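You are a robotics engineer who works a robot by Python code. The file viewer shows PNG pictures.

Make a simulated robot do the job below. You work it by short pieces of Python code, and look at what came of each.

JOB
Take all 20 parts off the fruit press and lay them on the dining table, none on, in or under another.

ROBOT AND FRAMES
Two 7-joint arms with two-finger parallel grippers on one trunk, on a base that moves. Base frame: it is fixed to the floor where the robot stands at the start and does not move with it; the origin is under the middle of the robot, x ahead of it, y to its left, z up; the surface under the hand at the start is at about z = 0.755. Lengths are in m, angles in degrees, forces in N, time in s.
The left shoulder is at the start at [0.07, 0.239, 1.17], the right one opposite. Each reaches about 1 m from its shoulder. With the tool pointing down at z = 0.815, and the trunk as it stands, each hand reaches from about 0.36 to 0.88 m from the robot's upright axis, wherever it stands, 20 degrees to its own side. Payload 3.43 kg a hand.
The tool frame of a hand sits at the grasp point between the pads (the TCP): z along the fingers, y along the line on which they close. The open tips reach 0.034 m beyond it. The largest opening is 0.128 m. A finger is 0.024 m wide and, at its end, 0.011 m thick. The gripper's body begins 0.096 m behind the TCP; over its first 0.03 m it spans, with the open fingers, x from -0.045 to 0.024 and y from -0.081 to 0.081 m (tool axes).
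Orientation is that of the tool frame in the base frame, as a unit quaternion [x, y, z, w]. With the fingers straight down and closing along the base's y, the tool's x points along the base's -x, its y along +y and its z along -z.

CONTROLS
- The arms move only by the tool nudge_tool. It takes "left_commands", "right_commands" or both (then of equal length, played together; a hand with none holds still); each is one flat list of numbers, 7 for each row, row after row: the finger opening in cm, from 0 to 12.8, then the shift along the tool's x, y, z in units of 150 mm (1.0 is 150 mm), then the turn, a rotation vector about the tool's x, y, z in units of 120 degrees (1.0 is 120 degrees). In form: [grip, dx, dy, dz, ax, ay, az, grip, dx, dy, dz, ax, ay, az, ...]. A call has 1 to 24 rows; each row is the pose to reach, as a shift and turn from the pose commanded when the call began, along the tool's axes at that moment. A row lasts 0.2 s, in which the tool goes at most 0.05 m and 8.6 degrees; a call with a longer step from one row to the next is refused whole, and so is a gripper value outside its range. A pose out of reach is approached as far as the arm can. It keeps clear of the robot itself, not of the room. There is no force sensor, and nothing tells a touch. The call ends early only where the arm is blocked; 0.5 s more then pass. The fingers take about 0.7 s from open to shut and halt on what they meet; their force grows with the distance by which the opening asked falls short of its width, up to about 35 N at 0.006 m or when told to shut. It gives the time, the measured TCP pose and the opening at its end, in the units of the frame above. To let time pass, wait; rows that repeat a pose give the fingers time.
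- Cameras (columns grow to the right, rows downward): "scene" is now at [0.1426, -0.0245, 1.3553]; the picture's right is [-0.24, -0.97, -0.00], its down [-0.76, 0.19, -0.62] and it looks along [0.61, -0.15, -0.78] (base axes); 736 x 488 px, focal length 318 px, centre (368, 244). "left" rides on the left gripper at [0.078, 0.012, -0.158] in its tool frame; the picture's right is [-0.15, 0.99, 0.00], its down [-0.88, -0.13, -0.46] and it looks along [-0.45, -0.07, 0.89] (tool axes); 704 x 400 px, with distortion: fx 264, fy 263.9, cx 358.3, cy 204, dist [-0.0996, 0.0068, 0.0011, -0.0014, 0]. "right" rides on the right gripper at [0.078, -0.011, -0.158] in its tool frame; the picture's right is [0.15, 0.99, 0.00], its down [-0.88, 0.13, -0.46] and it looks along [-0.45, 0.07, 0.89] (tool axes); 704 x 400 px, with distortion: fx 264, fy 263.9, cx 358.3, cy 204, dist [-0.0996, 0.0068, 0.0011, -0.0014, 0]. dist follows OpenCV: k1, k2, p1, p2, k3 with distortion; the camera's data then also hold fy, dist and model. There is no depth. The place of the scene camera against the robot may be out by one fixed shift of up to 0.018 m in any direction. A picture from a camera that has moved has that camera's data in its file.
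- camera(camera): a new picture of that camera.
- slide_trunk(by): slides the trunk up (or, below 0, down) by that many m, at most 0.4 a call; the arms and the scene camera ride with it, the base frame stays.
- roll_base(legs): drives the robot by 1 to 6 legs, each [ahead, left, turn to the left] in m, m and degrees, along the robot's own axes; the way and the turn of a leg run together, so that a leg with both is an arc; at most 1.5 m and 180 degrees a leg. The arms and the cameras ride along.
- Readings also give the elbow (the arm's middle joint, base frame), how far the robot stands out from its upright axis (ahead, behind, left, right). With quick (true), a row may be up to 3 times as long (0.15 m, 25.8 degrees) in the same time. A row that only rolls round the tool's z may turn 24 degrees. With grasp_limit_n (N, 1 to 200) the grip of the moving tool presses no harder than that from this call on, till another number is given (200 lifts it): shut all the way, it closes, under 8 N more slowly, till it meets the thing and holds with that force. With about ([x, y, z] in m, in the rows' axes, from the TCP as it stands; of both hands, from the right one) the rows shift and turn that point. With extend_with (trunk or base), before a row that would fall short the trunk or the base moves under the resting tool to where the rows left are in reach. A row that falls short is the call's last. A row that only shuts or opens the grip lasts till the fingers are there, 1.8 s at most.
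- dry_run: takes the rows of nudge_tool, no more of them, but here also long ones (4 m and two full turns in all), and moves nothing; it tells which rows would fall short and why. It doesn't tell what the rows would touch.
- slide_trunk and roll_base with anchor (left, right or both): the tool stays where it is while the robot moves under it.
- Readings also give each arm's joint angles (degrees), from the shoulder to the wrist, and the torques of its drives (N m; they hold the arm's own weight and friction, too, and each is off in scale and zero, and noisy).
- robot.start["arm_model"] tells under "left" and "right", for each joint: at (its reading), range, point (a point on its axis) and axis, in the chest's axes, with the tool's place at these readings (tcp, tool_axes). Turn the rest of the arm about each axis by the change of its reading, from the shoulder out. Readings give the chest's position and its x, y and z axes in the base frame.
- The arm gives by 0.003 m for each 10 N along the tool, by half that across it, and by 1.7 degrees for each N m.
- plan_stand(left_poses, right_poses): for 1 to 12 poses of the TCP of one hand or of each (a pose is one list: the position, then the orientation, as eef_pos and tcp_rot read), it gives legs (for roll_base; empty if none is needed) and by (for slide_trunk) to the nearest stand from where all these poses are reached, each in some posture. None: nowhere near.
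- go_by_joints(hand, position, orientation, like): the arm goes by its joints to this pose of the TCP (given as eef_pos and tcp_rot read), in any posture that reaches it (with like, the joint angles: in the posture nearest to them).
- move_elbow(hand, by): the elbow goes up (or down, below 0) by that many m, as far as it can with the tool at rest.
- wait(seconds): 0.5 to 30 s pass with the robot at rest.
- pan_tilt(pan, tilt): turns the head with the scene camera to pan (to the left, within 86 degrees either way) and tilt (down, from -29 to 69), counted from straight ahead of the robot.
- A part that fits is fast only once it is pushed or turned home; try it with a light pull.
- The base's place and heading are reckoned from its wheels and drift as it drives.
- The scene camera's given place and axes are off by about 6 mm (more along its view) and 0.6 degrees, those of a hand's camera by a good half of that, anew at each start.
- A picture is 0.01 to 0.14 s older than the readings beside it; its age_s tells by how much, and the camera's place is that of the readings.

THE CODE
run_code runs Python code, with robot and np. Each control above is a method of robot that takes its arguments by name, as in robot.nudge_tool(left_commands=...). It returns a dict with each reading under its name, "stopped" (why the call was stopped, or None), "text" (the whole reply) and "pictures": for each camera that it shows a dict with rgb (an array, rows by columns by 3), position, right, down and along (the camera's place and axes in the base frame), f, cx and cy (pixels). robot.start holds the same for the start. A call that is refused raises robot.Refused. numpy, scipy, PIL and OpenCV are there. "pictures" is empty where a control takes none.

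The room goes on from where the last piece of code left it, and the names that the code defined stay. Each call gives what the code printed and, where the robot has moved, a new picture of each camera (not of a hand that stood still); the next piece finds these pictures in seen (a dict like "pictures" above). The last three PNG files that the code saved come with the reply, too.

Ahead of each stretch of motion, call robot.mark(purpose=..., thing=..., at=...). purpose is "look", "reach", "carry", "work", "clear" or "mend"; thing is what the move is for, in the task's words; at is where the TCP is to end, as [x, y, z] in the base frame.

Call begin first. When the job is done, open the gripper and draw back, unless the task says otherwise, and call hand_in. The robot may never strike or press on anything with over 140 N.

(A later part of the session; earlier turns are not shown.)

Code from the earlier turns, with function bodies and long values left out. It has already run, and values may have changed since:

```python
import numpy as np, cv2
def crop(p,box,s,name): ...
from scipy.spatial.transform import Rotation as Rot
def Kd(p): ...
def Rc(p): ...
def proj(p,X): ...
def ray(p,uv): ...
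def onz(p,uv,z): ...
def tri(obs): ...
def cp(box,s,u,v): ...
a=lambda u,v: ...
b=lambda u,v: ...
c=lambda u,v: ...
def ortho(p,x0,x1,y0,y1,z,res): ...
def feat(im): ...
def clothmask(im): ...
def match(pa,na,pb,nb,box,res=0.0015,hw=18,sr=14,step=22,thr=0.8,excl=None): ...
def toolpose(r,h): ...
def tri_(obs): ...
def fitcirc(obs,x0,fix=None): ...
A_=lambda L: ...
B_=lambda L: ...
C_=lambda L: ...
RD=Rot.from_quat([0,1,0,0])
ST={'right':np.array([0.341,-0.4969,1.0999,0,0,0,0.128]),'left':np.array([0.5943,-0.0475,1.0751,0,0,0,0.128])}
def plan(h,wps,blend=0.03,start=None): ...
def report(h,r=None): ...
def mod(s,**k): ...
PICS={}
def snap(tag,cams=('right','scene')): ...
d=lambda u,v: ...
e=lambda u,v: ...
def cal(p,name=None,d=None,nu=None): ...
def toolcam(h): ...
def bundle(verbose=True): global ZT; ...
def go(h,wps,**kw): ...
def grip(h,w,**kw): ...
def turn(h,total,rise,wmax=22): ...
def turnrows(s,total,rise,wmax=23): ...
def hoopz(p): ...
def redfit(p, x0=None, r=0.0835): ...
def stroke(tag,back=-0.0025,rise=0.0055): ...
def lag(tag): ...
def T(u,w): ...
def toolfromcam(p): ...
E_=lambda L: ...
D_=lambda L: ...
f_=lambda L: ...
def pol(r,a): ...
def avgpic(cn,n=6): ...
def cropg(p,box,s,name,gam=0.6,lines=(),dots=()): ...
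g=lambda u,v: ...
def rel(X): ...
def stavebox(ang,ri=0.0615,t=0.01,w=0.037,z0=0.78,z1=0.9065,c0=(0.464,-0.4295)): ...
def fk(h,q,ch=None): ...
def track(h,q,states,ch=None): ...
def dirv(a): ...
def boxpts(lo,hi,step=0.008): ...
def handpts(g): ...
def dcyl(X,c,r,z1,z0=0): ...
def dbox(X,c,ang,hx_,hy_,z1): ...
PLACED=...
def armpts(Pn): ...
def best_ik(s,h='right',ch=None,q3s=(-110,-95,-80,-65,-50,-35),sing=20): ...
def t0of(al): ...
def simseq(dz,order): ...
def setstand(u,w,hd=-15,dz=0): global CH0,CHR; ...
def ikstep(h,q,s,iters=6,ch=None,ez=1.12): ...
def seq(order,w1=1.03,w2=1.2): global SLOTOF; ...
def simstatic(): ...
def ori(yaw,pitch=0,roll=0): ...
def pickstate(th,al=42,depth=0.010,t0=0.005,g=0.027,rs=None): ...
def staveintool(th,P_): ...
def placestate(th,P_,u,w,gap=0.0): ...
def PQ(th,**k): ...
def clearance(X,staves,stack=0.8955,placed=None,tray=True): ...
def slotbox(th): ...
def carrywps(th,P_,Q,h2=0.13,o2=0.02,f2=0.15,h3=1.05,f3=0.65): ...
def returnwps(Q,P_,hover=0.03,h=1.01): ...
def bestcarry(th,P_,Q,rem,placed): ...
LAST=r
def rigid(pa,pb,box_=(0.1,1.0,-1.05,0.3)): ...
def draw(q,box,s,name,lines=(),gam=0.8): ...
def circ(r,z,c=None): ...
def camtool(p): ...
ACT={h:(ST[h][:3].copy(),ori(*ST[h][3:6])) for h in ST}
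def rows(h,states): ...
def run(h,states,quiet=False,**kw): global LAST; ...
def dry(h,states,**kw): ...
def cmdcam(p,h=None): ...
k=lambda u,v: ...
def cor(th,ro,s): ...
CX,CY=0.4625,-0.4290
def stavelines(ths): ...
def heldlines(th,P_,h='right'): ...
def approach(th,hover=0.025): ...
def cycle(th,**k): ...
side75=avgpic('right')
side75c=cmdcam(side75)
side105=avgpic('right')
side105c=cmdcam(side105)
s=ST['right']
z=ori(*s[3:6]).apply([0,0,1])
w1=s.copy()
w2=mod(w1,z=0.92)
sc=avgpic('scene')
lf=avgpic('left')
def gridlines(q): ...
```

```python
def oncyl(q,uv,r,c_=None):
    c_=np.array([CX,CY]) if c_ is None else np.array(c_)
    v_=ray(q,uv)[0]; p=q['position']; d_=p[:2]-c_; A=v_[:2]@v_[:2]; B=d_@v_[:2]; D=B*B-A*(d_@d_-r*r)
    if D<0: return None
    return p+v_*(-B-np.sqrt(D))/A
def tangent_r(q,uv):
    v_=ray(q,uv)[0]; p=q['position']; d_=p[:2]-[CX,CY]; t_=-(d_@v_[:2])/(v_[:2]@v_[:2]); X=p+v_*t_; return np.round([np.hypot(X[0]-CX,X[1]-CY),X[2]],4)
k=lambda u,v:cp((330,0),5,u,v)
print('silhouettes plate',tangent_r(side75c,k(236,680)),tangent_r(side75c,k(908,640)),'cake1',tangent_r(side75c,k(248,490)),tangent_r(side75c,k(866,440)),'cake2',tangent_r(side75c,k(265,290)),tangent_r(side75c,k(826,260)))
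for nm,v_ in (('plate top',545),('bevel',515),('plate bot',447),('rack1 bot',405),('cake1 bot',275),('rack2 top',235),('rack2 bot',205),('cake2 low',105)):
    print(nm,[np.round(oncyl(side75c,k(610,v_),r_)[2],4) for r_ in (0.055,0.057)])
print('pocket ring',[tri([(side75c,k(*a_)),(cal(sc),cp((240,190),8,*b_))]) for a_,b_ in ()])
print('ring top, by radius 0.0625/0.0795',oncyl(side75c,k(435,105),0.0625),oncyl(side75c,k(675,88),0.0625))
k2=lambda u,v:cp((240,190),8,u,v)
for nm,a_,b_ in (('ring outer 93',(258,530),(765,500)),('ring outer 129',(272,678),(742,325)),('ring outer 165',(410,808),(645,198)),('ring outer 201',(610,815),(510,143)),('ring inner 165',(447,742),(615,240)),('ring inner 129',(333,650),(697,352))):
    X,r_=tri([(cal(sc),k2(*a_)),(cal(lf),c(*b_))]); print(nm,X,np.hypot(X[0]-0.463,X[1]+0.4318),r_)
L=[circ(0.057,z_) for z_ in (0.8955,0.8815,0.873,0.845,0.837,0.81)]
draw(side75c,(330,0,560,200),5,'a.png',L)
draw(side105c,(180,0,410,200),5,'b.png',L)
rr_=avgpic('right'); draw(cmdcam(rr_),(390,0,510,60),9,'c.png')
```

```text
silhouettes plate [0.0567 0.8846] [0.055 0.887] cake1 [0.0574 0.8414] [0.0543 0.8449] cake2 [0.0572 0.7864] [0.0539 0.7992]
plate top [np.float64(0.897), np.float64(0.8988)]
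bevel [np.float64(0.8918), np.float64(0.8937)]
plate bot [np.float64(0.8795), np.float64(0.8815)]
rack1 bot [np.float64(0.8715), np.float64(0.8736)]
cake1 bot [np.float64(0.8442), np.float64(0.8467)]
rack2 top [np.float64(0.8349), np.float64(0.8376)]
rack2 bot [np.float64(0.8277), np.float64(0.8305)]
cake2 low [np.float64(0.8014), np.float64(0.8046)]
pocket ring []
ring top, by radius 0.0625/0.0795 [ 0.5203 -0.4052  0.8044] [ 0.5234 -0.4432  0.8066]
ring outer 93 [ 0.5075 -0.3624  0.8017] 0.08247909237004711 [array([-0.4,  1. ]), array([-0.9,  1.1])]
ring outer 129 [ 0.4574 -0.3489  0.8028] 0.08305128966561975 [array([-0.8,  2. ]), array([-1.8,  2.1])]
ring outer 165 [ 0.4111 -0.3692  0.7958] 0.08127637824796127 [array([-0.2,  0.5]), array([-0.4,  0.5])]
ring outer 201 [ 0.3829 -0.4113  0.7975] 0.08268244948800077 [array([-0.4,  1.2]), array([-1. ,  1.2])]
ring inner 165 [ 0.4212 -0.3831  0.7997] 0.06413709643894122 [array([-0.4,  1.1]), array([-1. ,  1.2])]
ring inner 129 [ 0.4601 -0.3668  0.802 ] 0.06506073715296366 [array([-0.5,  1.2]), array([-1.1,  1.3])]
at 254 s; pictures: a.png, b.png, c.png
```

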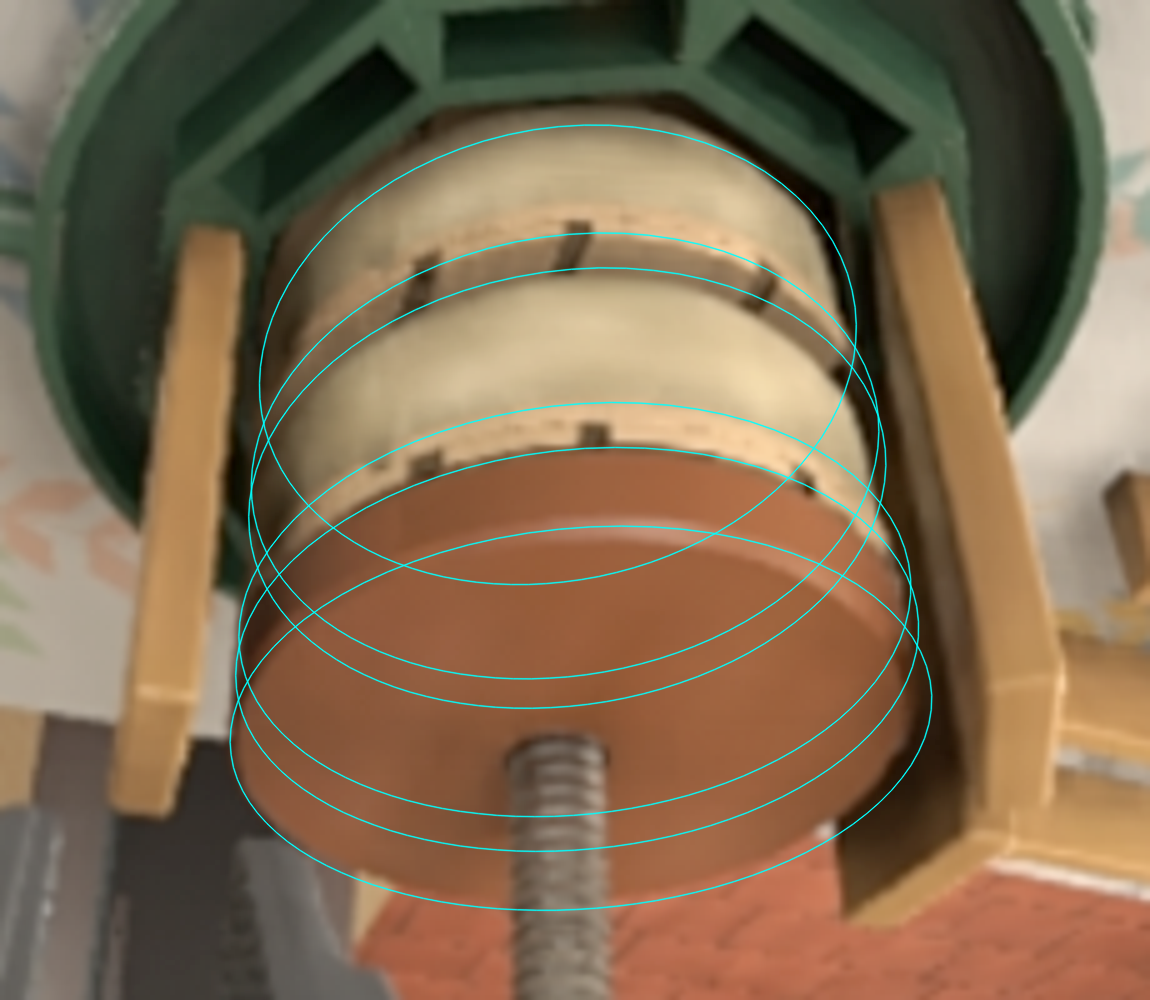

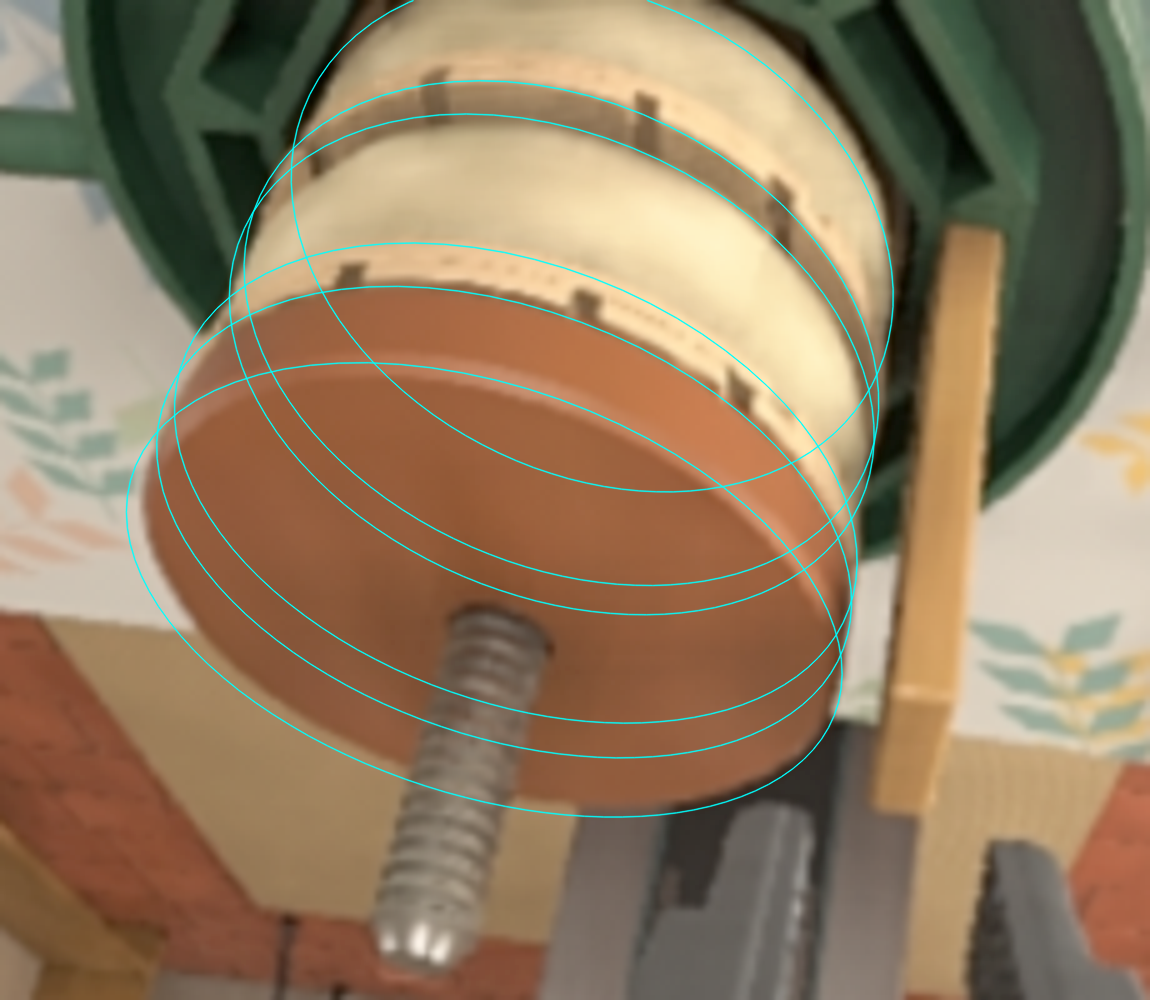

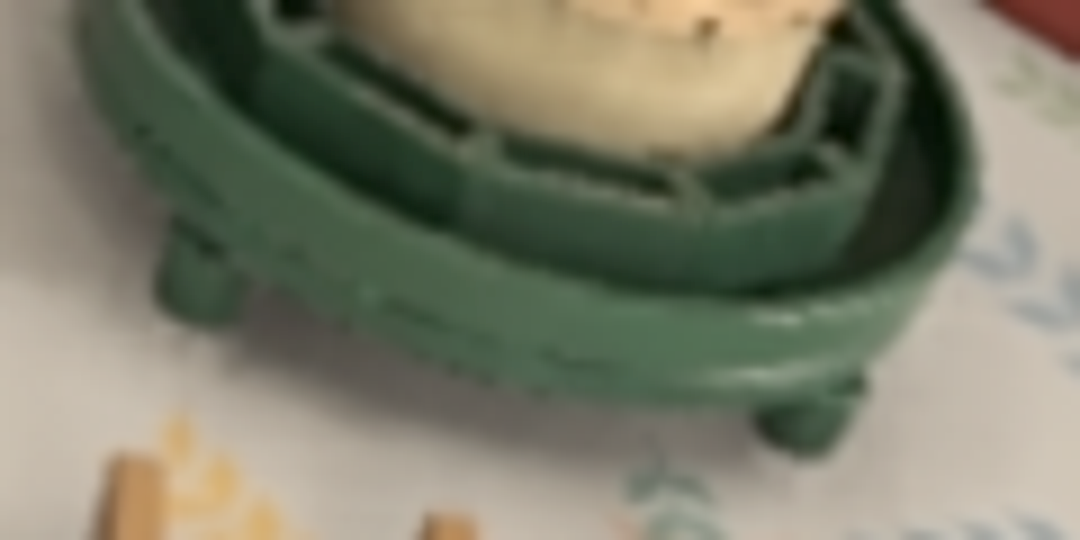

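```python
t,R=toolpose(LAST,'left'); t2,R2=camtool(lf); print(t,t2,(Rot.from_matrix(R)*RD.inv()).as_rotvec(degrees=True),(R2*RD.inv()).as_rotvec(degrees=True))
for kk in ('postbase','s39b'):
    t3,R3=camtool(PICS[kk]['left']); print(t3,(R3*RD.inv()).as_rotvec(degrees=True))
ST['left']=np.array([0.594,-0.047,1.074,-180,0,-180,0.128])
ACT['left']=(np.array([0.5937,-0.047,1.0738]),Rot.from_rotvec([-0.15,-0.05,-0.1],degrees=True)*RD)
LX,LY=0.463,-0.4312
H=np.array([LX,LY,0.96,-105,0,-180,0.128]); s=ST['left']
w1=s+0.7*(H-s); w1[3]=-112; w1[2]=0.99
pa=plan('left',[(w1,0.045),(H,0.035)])
print(len(pa),min(clearance(ori(*x[3:6]).apply(handpts(x[6]))+x[:3],[]) for x in pa))
r=dry('left',np.r_[pa,[mod(H,z=0.917),mod(H,z=1.0),mod(H,x=T(0.265,0.2)[0],y=T(0.265,0.2)[1],z=0.79)]]); assert 'every row' in r['text']
robot.mark(purpose='reach',thing='press plate',at=[LX,LY,0.917])
run('left',pa)
o=snap('pl0',('left','scene'))
draw(cmdcam(o['left']),(250,80,470,280),5,'a.png',[circ(0.056,0.8945,(LX,LY)),circ(0.0045,0.9515,(LX,LY))])
```

```text
[ 0.5939 -0.0474  1.0747] [ 0.5932 -0.0484  1.0761] [-0.1146 -0.1146 -0.1146] [-0.0504 -0.0452 -0.1426]
[ 0.5948 -0.0466  1.0751] [-0.2677  0.0994 -0.1493]
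[ 0.5945 -0.0468  1.0753] [-0.2519  0.0892 -0.1545]
13 (29, 'stack')
every row is in reach
left t 258.6 cmd [   0.463    -0.4312    0.96   -105.        0.     -180.        0.128 ] err mm [-0.3 -2.9  1.3] deg [-0.09 -0.07  0.05] w 0.128 
   q [94.3, 18.1, -91.6, 102.2, -86.3, 88.7, -5.8] tq [26.1, 4.28, 10.66, 0.31, -0.05, 0.03, -0.11] stop None
at 259 s; pictures: scene, left, a.png
```

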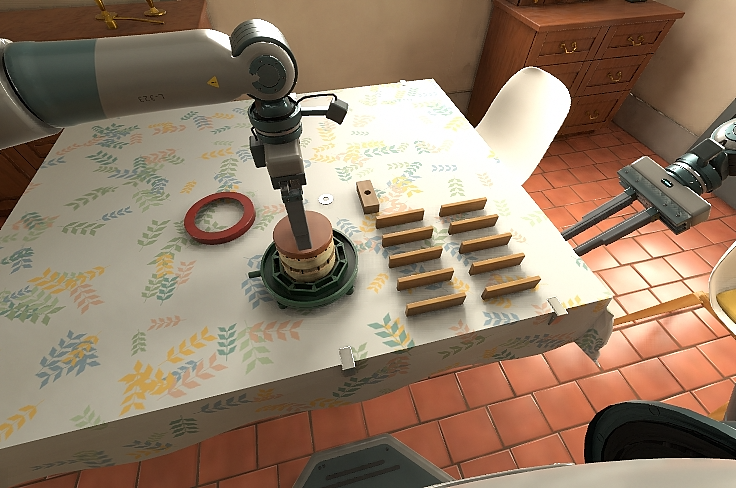

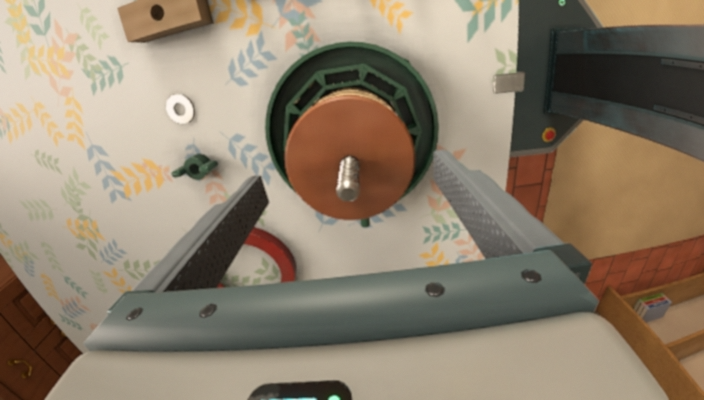

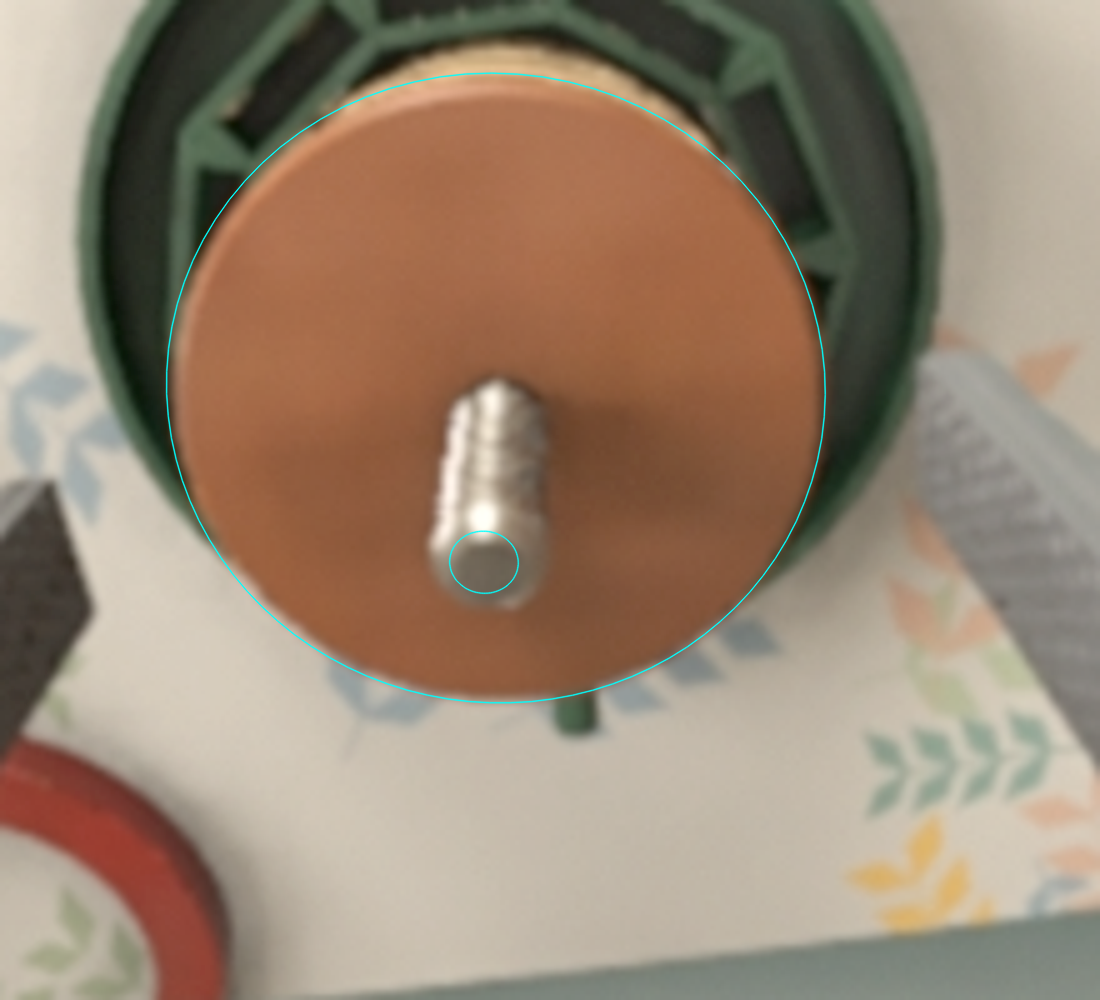

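```python
s=ST['left']; G_=mod(s,z=0.918)
run('left',np.r_[plan('left',[(G_,0.015)]),[mod(G_,g=0)]],grasp_limit_n=20)
w=LAST['left_width']; assert 0.10<w<0.12
o=snap('pl1',('left','scene'))
x,y=T(0.265,0.20)
robot.mark(purpose='carry',thing='press plate',at=[x,y,0.793])
s=ST['left']
go('left',[(mod(s,dz=0.012),0.008),(mod(s,z=1.003),0.02)])
o=snap('pl2',('left','scene'))
draw(cmdcam(o['left']),(230,60,480,300),4,'a.png')
draw(cal(o['scene']),(230,140,390,320),6,'b.png')
```

```text
left t 261.2 cmd [   0.463    -0.4312    0.918  -105.        0.     -180.        0.    ] err mm [-0.2 -1.3  1.7] deg [0.   0.   0.05] w 0.1135 
   q [90.9, 18.0, -93.7, 102.2, -90.0, 86.4, -5.7] tq [25.68, 3.26, 11.04, 1.24, 0.08, -0.07, -0.13] stop None
left t 263.1 cmd [   0.463    -0.4312    1.003  -105.        0.     -180.        0.    ] err mm [ 0.6 -0.1  1. ] deg [0.   0.   0.05] w 0.1135 
   q [97.2, 18.0, -88.8, 101.2, -82.7, 91.9, -6.3] tq [27.63, 2.4, 11.47, 0.16, -0.08, -0.05, 0.05] stop None
at 263 s; pictures: scene, left, a.png, b.png
```

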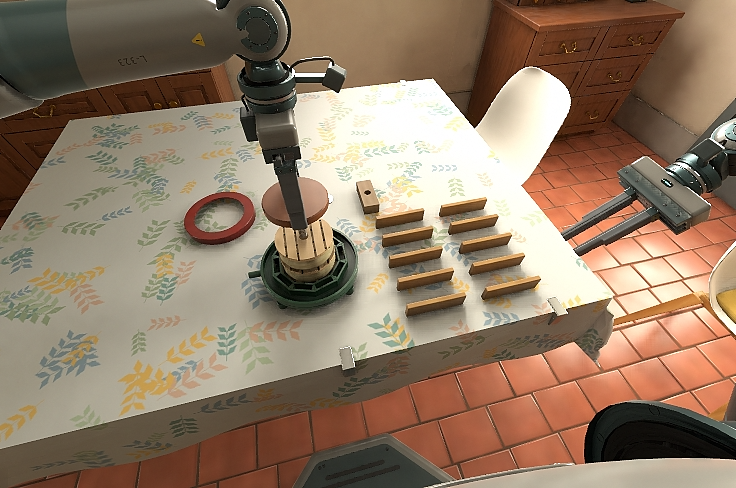

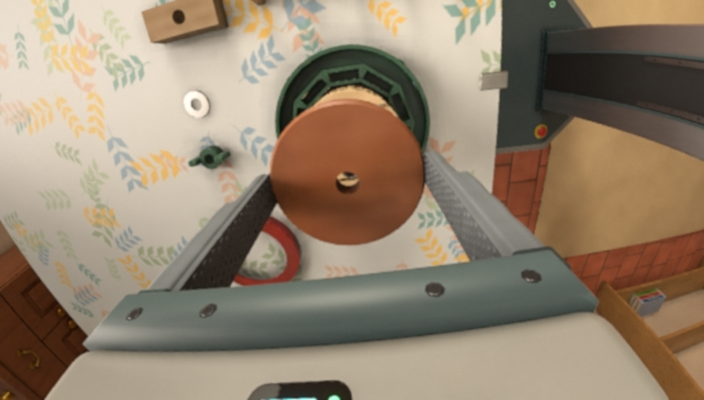

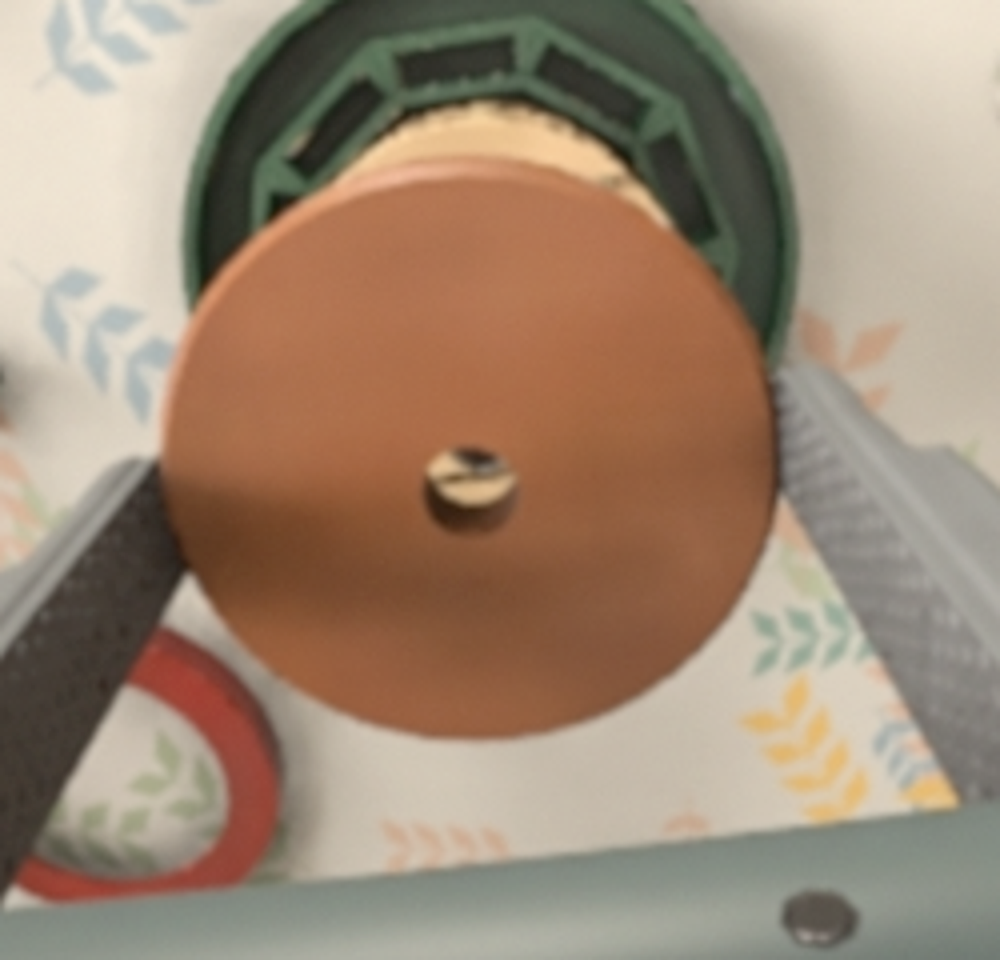

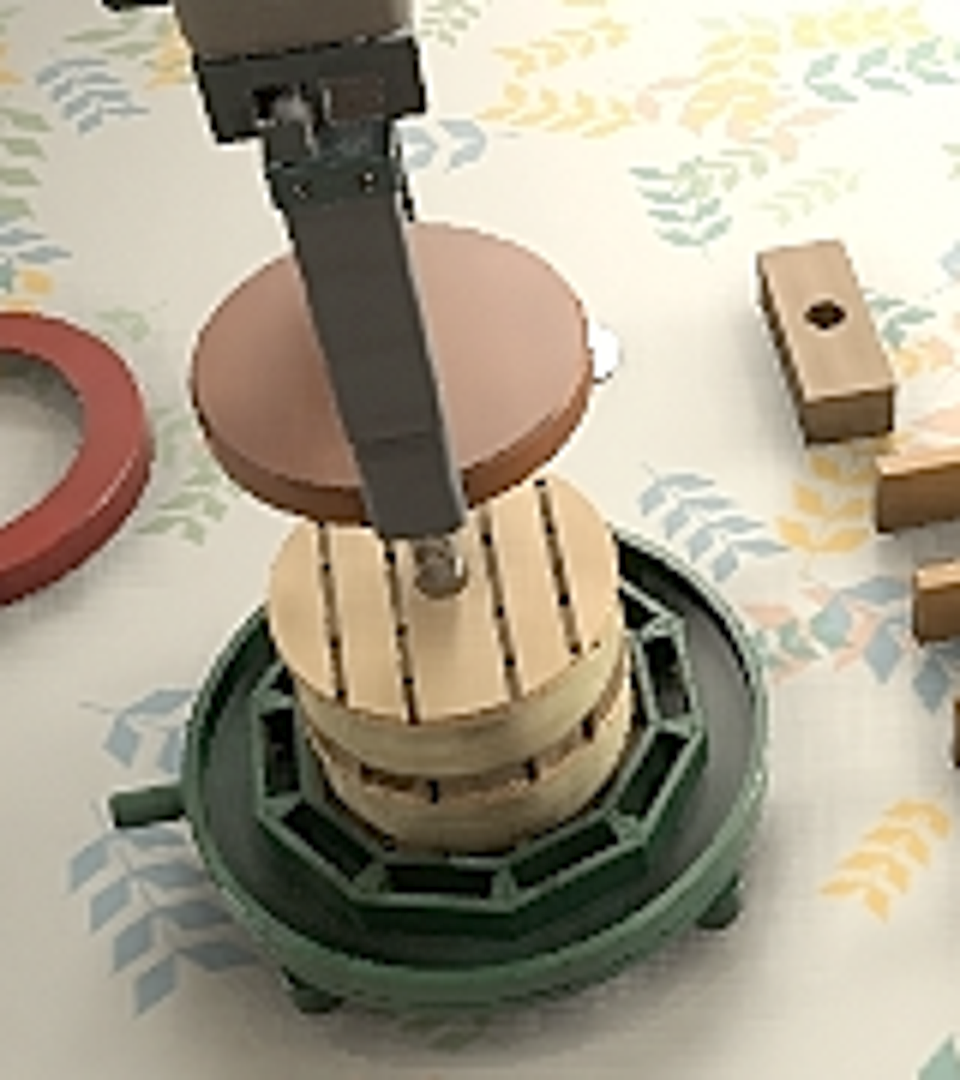

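```python
def carrydisc(uw,zend,h='left'):
    s=ST[h]; x,y=T(*uw); Q=mod(s,x=x,y=y,z=zend)
    w1=s+0.45*(Q-s); w1[2]=s[2]-0.01 if np.linalg.norm(Q[:2]-s[:2])>0.3 else s[2]
    w1[:2]=s[:2]+(Q[:2]-s[:2])/np.linalg.norm(Q[:2]-s[:2])*0.14
    w2=s+0.97*(Q-s); w2[2]=zend+0.075
    pb=plan(h,[(w1,0.045),(w2,0.045),(mod(Q,dz=0.010),0.028),(Q,0.005)])
    r=dry(h,pb); assert 'every row' in r['text']
    robot.mark(purpose='carry',thing=THING,at=Q[:3].tolist())
    run(h,pb)
def backto(H,h='left'):
    robot.mark(purpose='clear',thing=THING,at=(ST[h][:3]+[0,0,0.06]).tolist())
    grip(h,0.128,quiet=True); s=ST[h]
    w1=mod(s,dz=0.06); w2=s+0.55*(H-s); w2[2]=max(H[2],0.945)+0.005
    w3=s+0.9*(H-s); w3[2]=max(H[2],0.945); w3[3:6]=H[3:6]
    pa=plan(h,[(w1,0.03),(w2,0.045),(w3,0.045),(H,0.03)])
    c_=min(clearance(ori(*x[3:6]).apply(handpts(x[6]))+x[:3],[],stack=STACK) for x in pa[2:]); print(c_); assert c_[0]>8
    r=dry(h,pa); assert 'every row' in r['text']
    robot.mark(purpose='reach',thing=NEXT,at=H[:3].tolist())
    run(h,pa)
THING='press plate'; NEXT='upper slatted rack'; STACK=0.8805
carrydisc((0.265,0.20),0.7925)
o=snap('pl3',('left',)); draw(cmdcam(o['left']),(230,60,480,300),4,'b.png')
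backto(np.array([LX,LY,0.935,-105,0,-180,0.128]))
PLACED.append(('cyl',T(0.265,0.20),0.057,0.771))
o=snap('r1h',('left','scene'))
draw(cmdcam(o['left']),(250,80,470,280),5,'a.png',[circ(0.057,0.8805,(LX,LY)),circ(0.0045,0.9515,(LX,LY))])
draw(cal(o['scene']),(240,190,370,320),8,'c.png')
```

```text
every row is in reach
left t 266.9 cmd [   0.6438    0.0737    0.7925 -105.        0.     -180.        0.    ] err mm [ 0.1 -1.2  1.7] deg [ 0.    0.   -0.11] w 0.1135 
   q [78.0, 64.3, -94.7, 81.5, -93.0, 73.8, -72.0] tq [20.06, 6.7, 9.82, 1.26, -0.04, 0.0, 0.01] stop None
(19, 'stack')
every row is in reach
left t 271.4 cmd [   0.463    -0.4312    0.935  -105.        0.     -180.        0.128 ] err mm [-0.1 -0.7  1.9] deg [ 0.09  0.07 -0.11] w 0.1279 
   q [91.5, 18.0, -91.7, 102.0, -88.9, 88.5, -5.8] tq [25.83, 2.34, 12.24, 0.65, -0.09, -0.04, 0.01] stop None
at 271 s; pictures: scene, left, b.png, a.png, c.png
```

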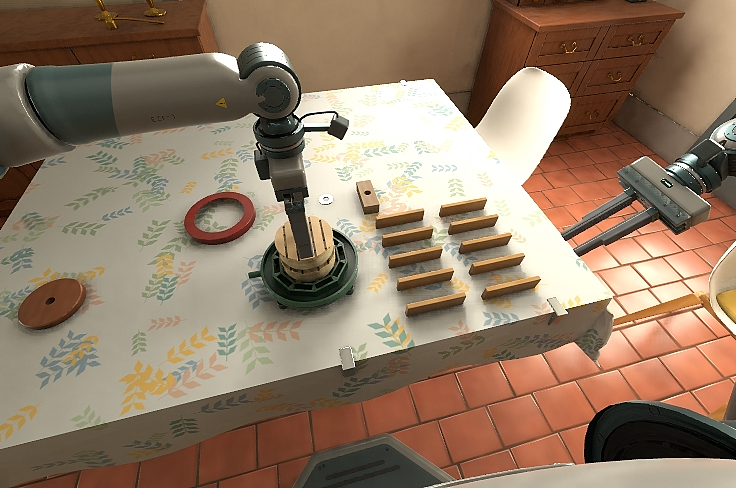

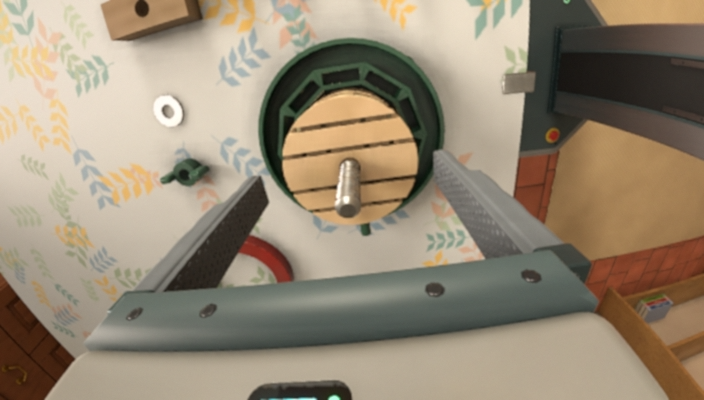

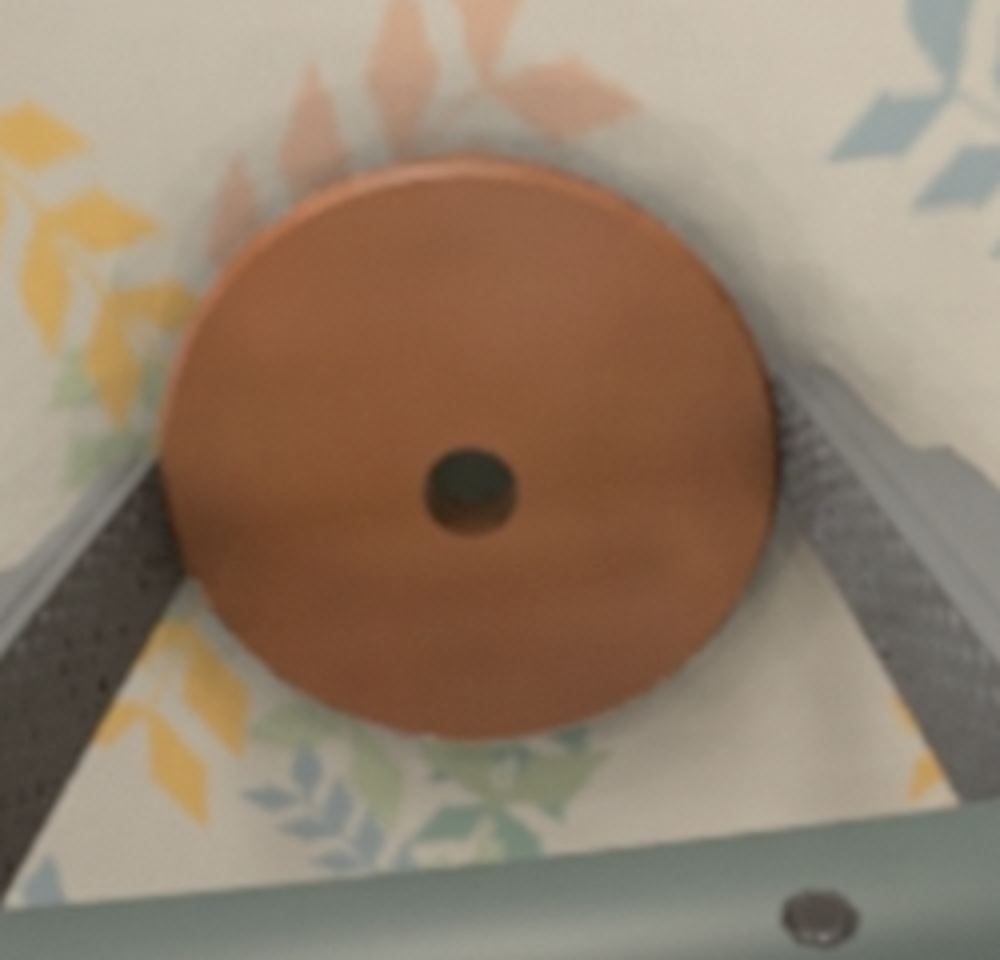

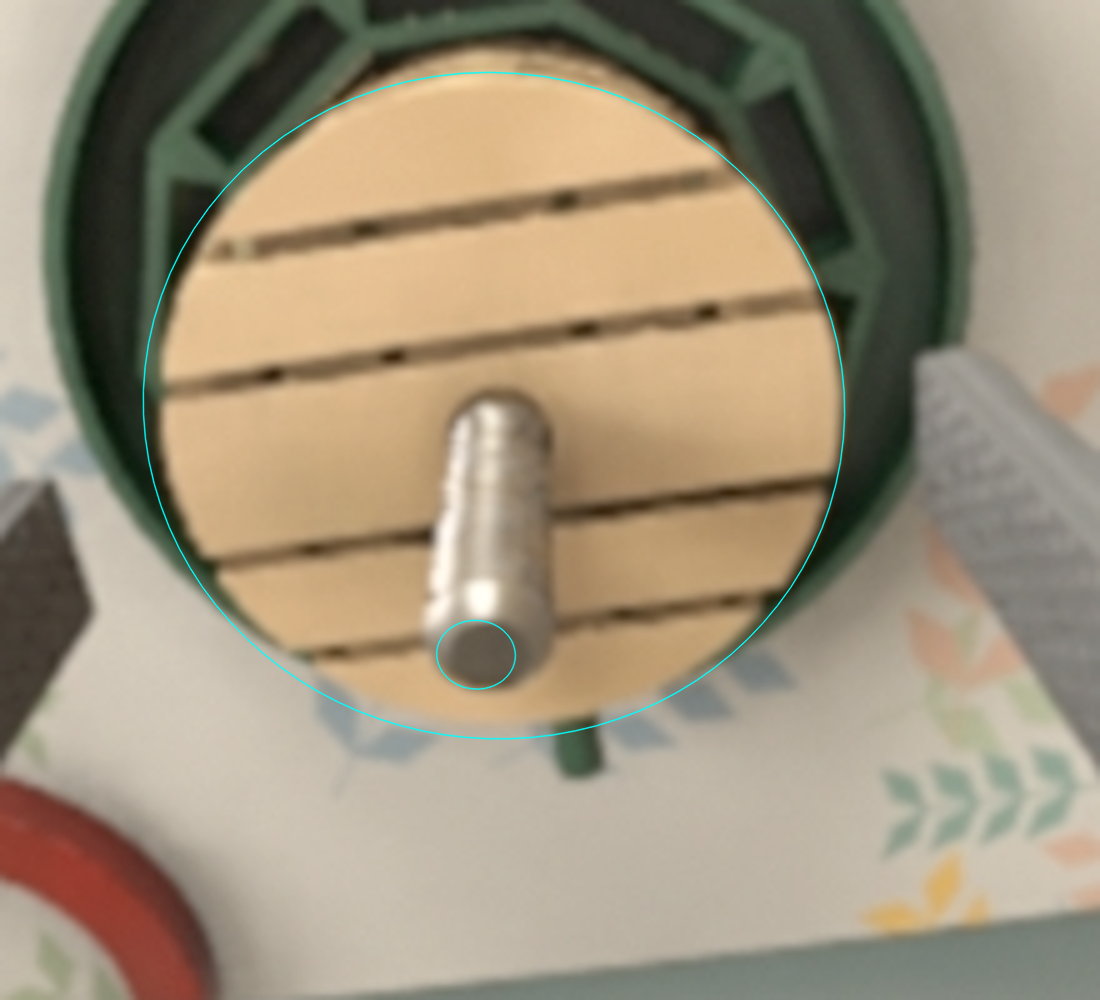

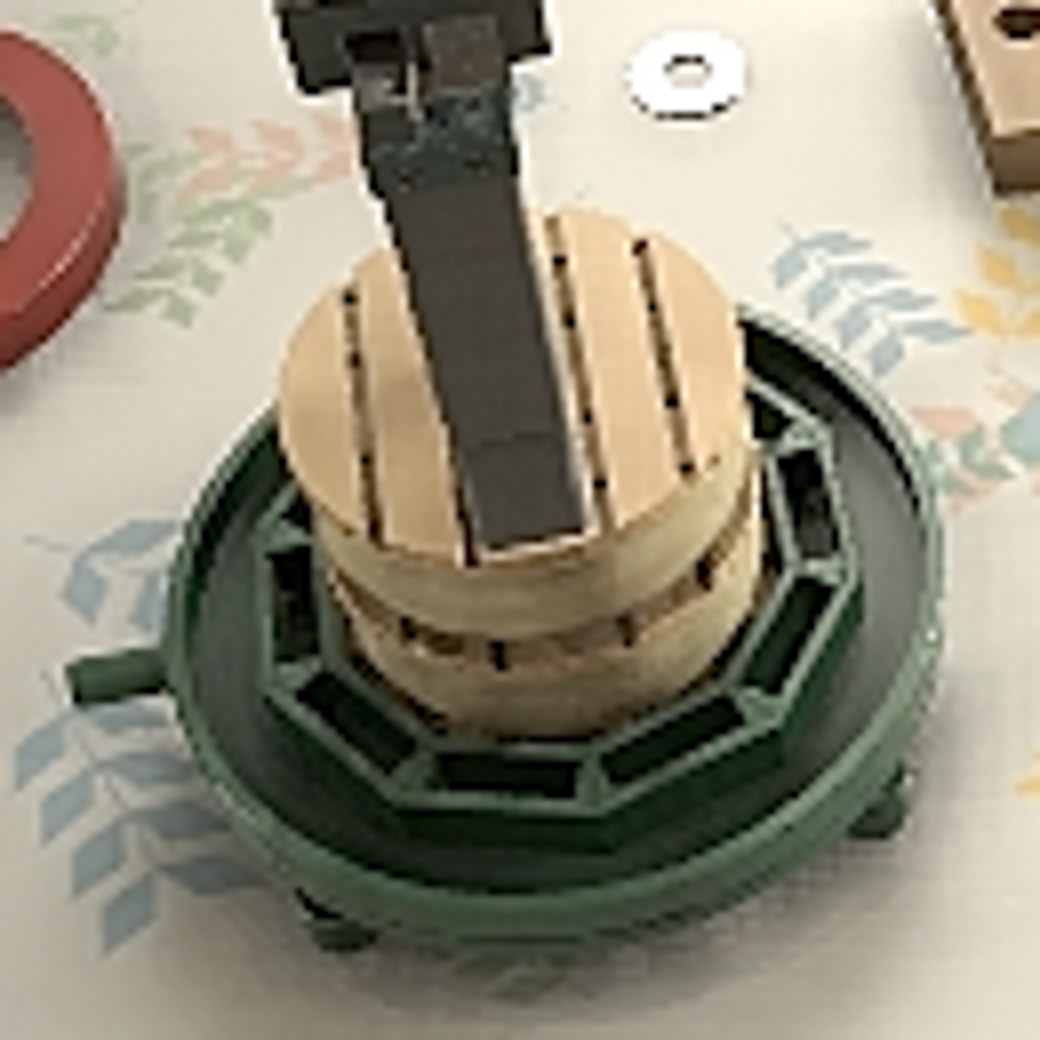

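```python
LX,LY=0.4622,-0.4310
def takedisc(z,tag,N=15,zl=None,lo=0.10):
    s=ST['left']; G_=mod(s,x=LX,y=LY,z=z)
    run('left',np.r_[plan('left',[(G_,0.013)]),[mod(G_,g=0)]],grasp_limit_n=N)
    w=LAST['left_width']; assert lo<w<0.12,w
    snap(tag+'g',('left','scene'))
    s=ST['left']
    robot.mark(purpose='carry',thing=THING,at=[LX,LY,zl])
    go('left',[(mod(s,dz=0.012),0.008),(mod(s,z=zl),0.022)])
    o=snap(tag+'l',('left','scene'))
    draw(cmdcam(o['left']),(230,60,480,300),4,'a.png')
    draw(cal(o['scene']),(230,140,390,320),6,'b.png')
THING='upper slatted rack'
takedisc(0.9065,'r1',zl=1.0)
```

```text
left t 273.6 cmd [   0.4622   -0.431     0.9065 -105.        0.     -180.        0.    ] err mm [-0.2 -0.4  1.4] deg [ 0.05 -0.25 -0.11] w 0.1134 
   q [89.2, 17.9, -93.2, 102.3, -91.8, 86.8, -5.4] tq [26.07, 3.47, 10.37, 1.13, -0.16, -0.11, 0.07] stop None
left t 275.5 cmd [   0.4622   -0.431     1.     -105.        0.     -180.        0.    ] err mm [-1.4 -1.  -0.4] deg [ 0.05 -0.25 -0.11] w 0.1133 
   q [96.6, 17.9, -88.7, 101.8, -83.6, 91.9, -5.8] tq [27.65, 3.09, 10.64, 0.14, 0.06, 0.01, 0.06] stop None
at 276 s; pictures: scene, left, a.png, b.png
```

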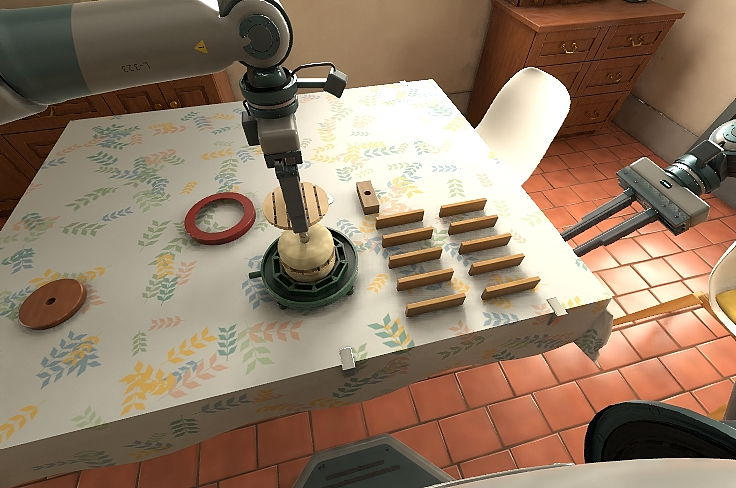

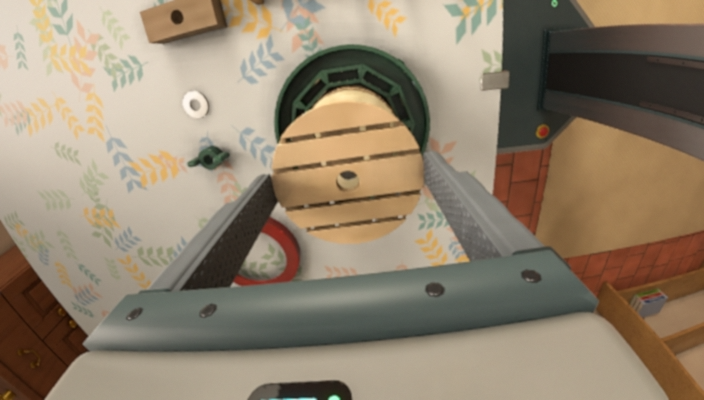

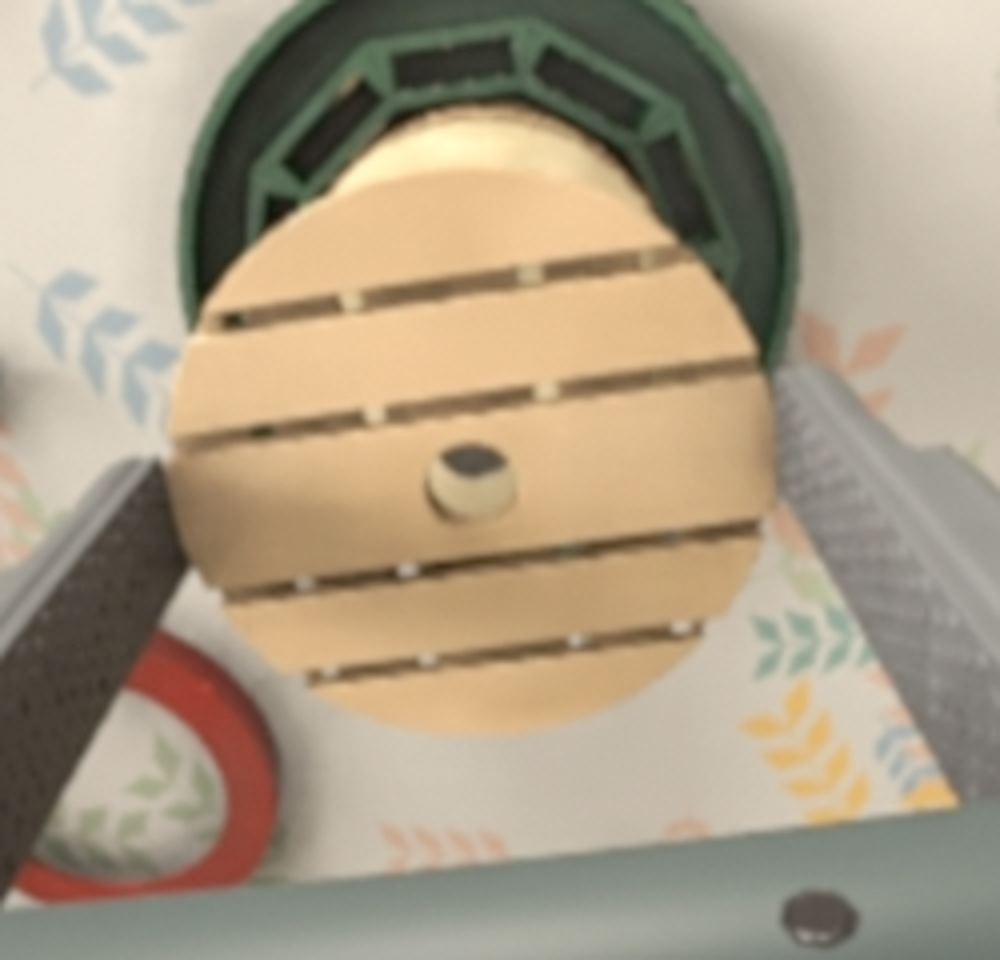

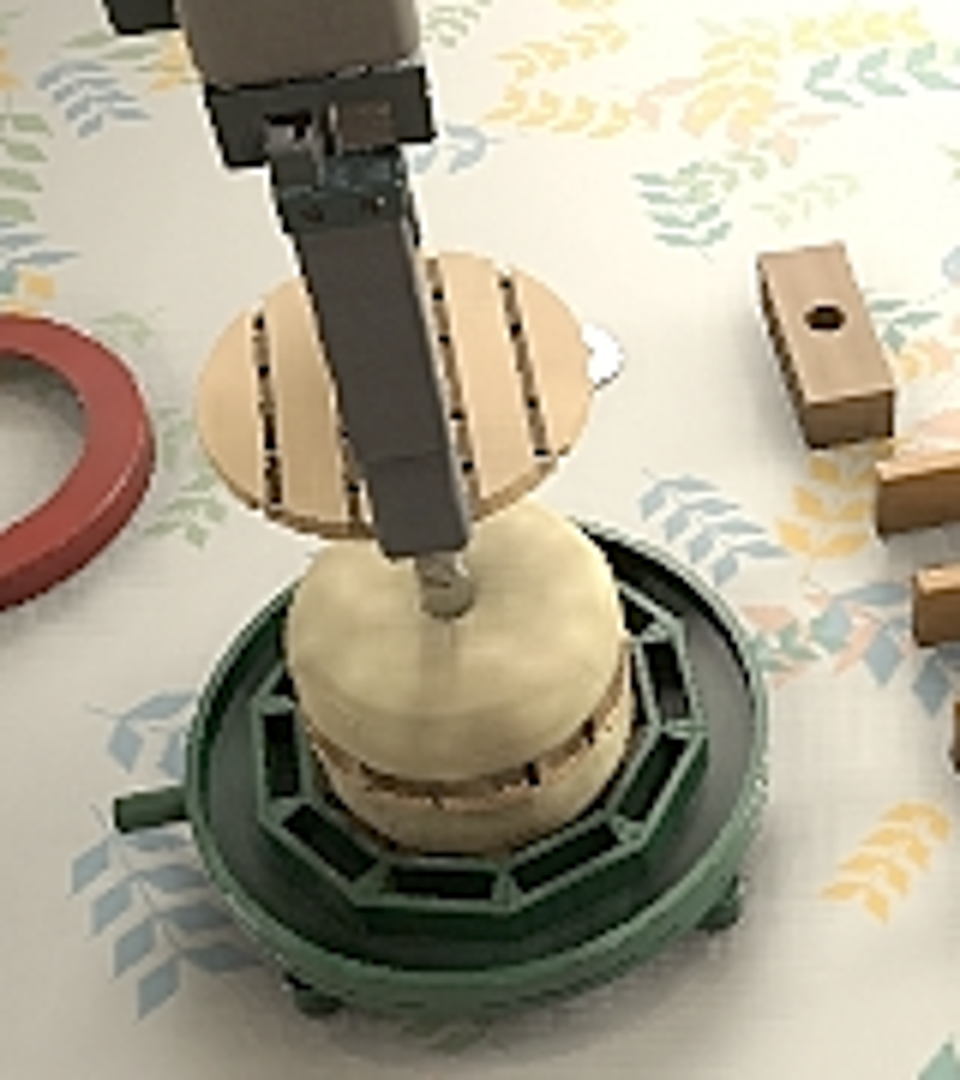

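```python
NEXT='upper pulp cake'; STACK=0.8725
carrydisc((0.10,0.20),0.7895)
o=snap('r1d',('left',)); draw(cmdcam(o['left']),(230,60,480,300),3,'b.png')
backto(np.array([LX,LY,0.925,-105,0,-180,0.128]))
PLACED.append(('cyl',T(0.10,0.20),0.057,0.764))
o=snap('c1h',('left','scene'))
draw(cmdcam(o['left']),(250,70,470,270),5,'a.png',[circ(0.056,0.8545,(LX,LY)),circ(0.0045,0.9507,(LX,LY))])
```

```text
every row is in reach
left t 279.5 cmd [   0.4847    0.1176    0.7895 -105.        0.     -180.        0.    ] err mm [-0.6 -0.2  2.9] deg [ 0.09  0.07 -0.11] w 0.1133 
   q [74.4, 84.3, -96.8, 110.6, -99.9, 69.8, -61.7] tq [11.12, 8.88, 8.83, 1.89, -0.03, -0.03, -0.1] stop None
(18, 'stack')
every row is in reach
left t 283.9 cmd [   0.4622   -0.431     0.925  -105.        0.     -180.        0.128 ] err mm [-0.8 -0.8  3.2] deg [ 0.27  0.21 -0.11] w 0.128 
   q [90.6, 17.8, -92.2, 102.0, -89.8, 88.1, -5.7] tq [25.61, 3.11, 10.26, 2.09, 0.01, -0.21, -0.06] stop None
at 284 s; pictures: scene, left, b.png, a.png
```

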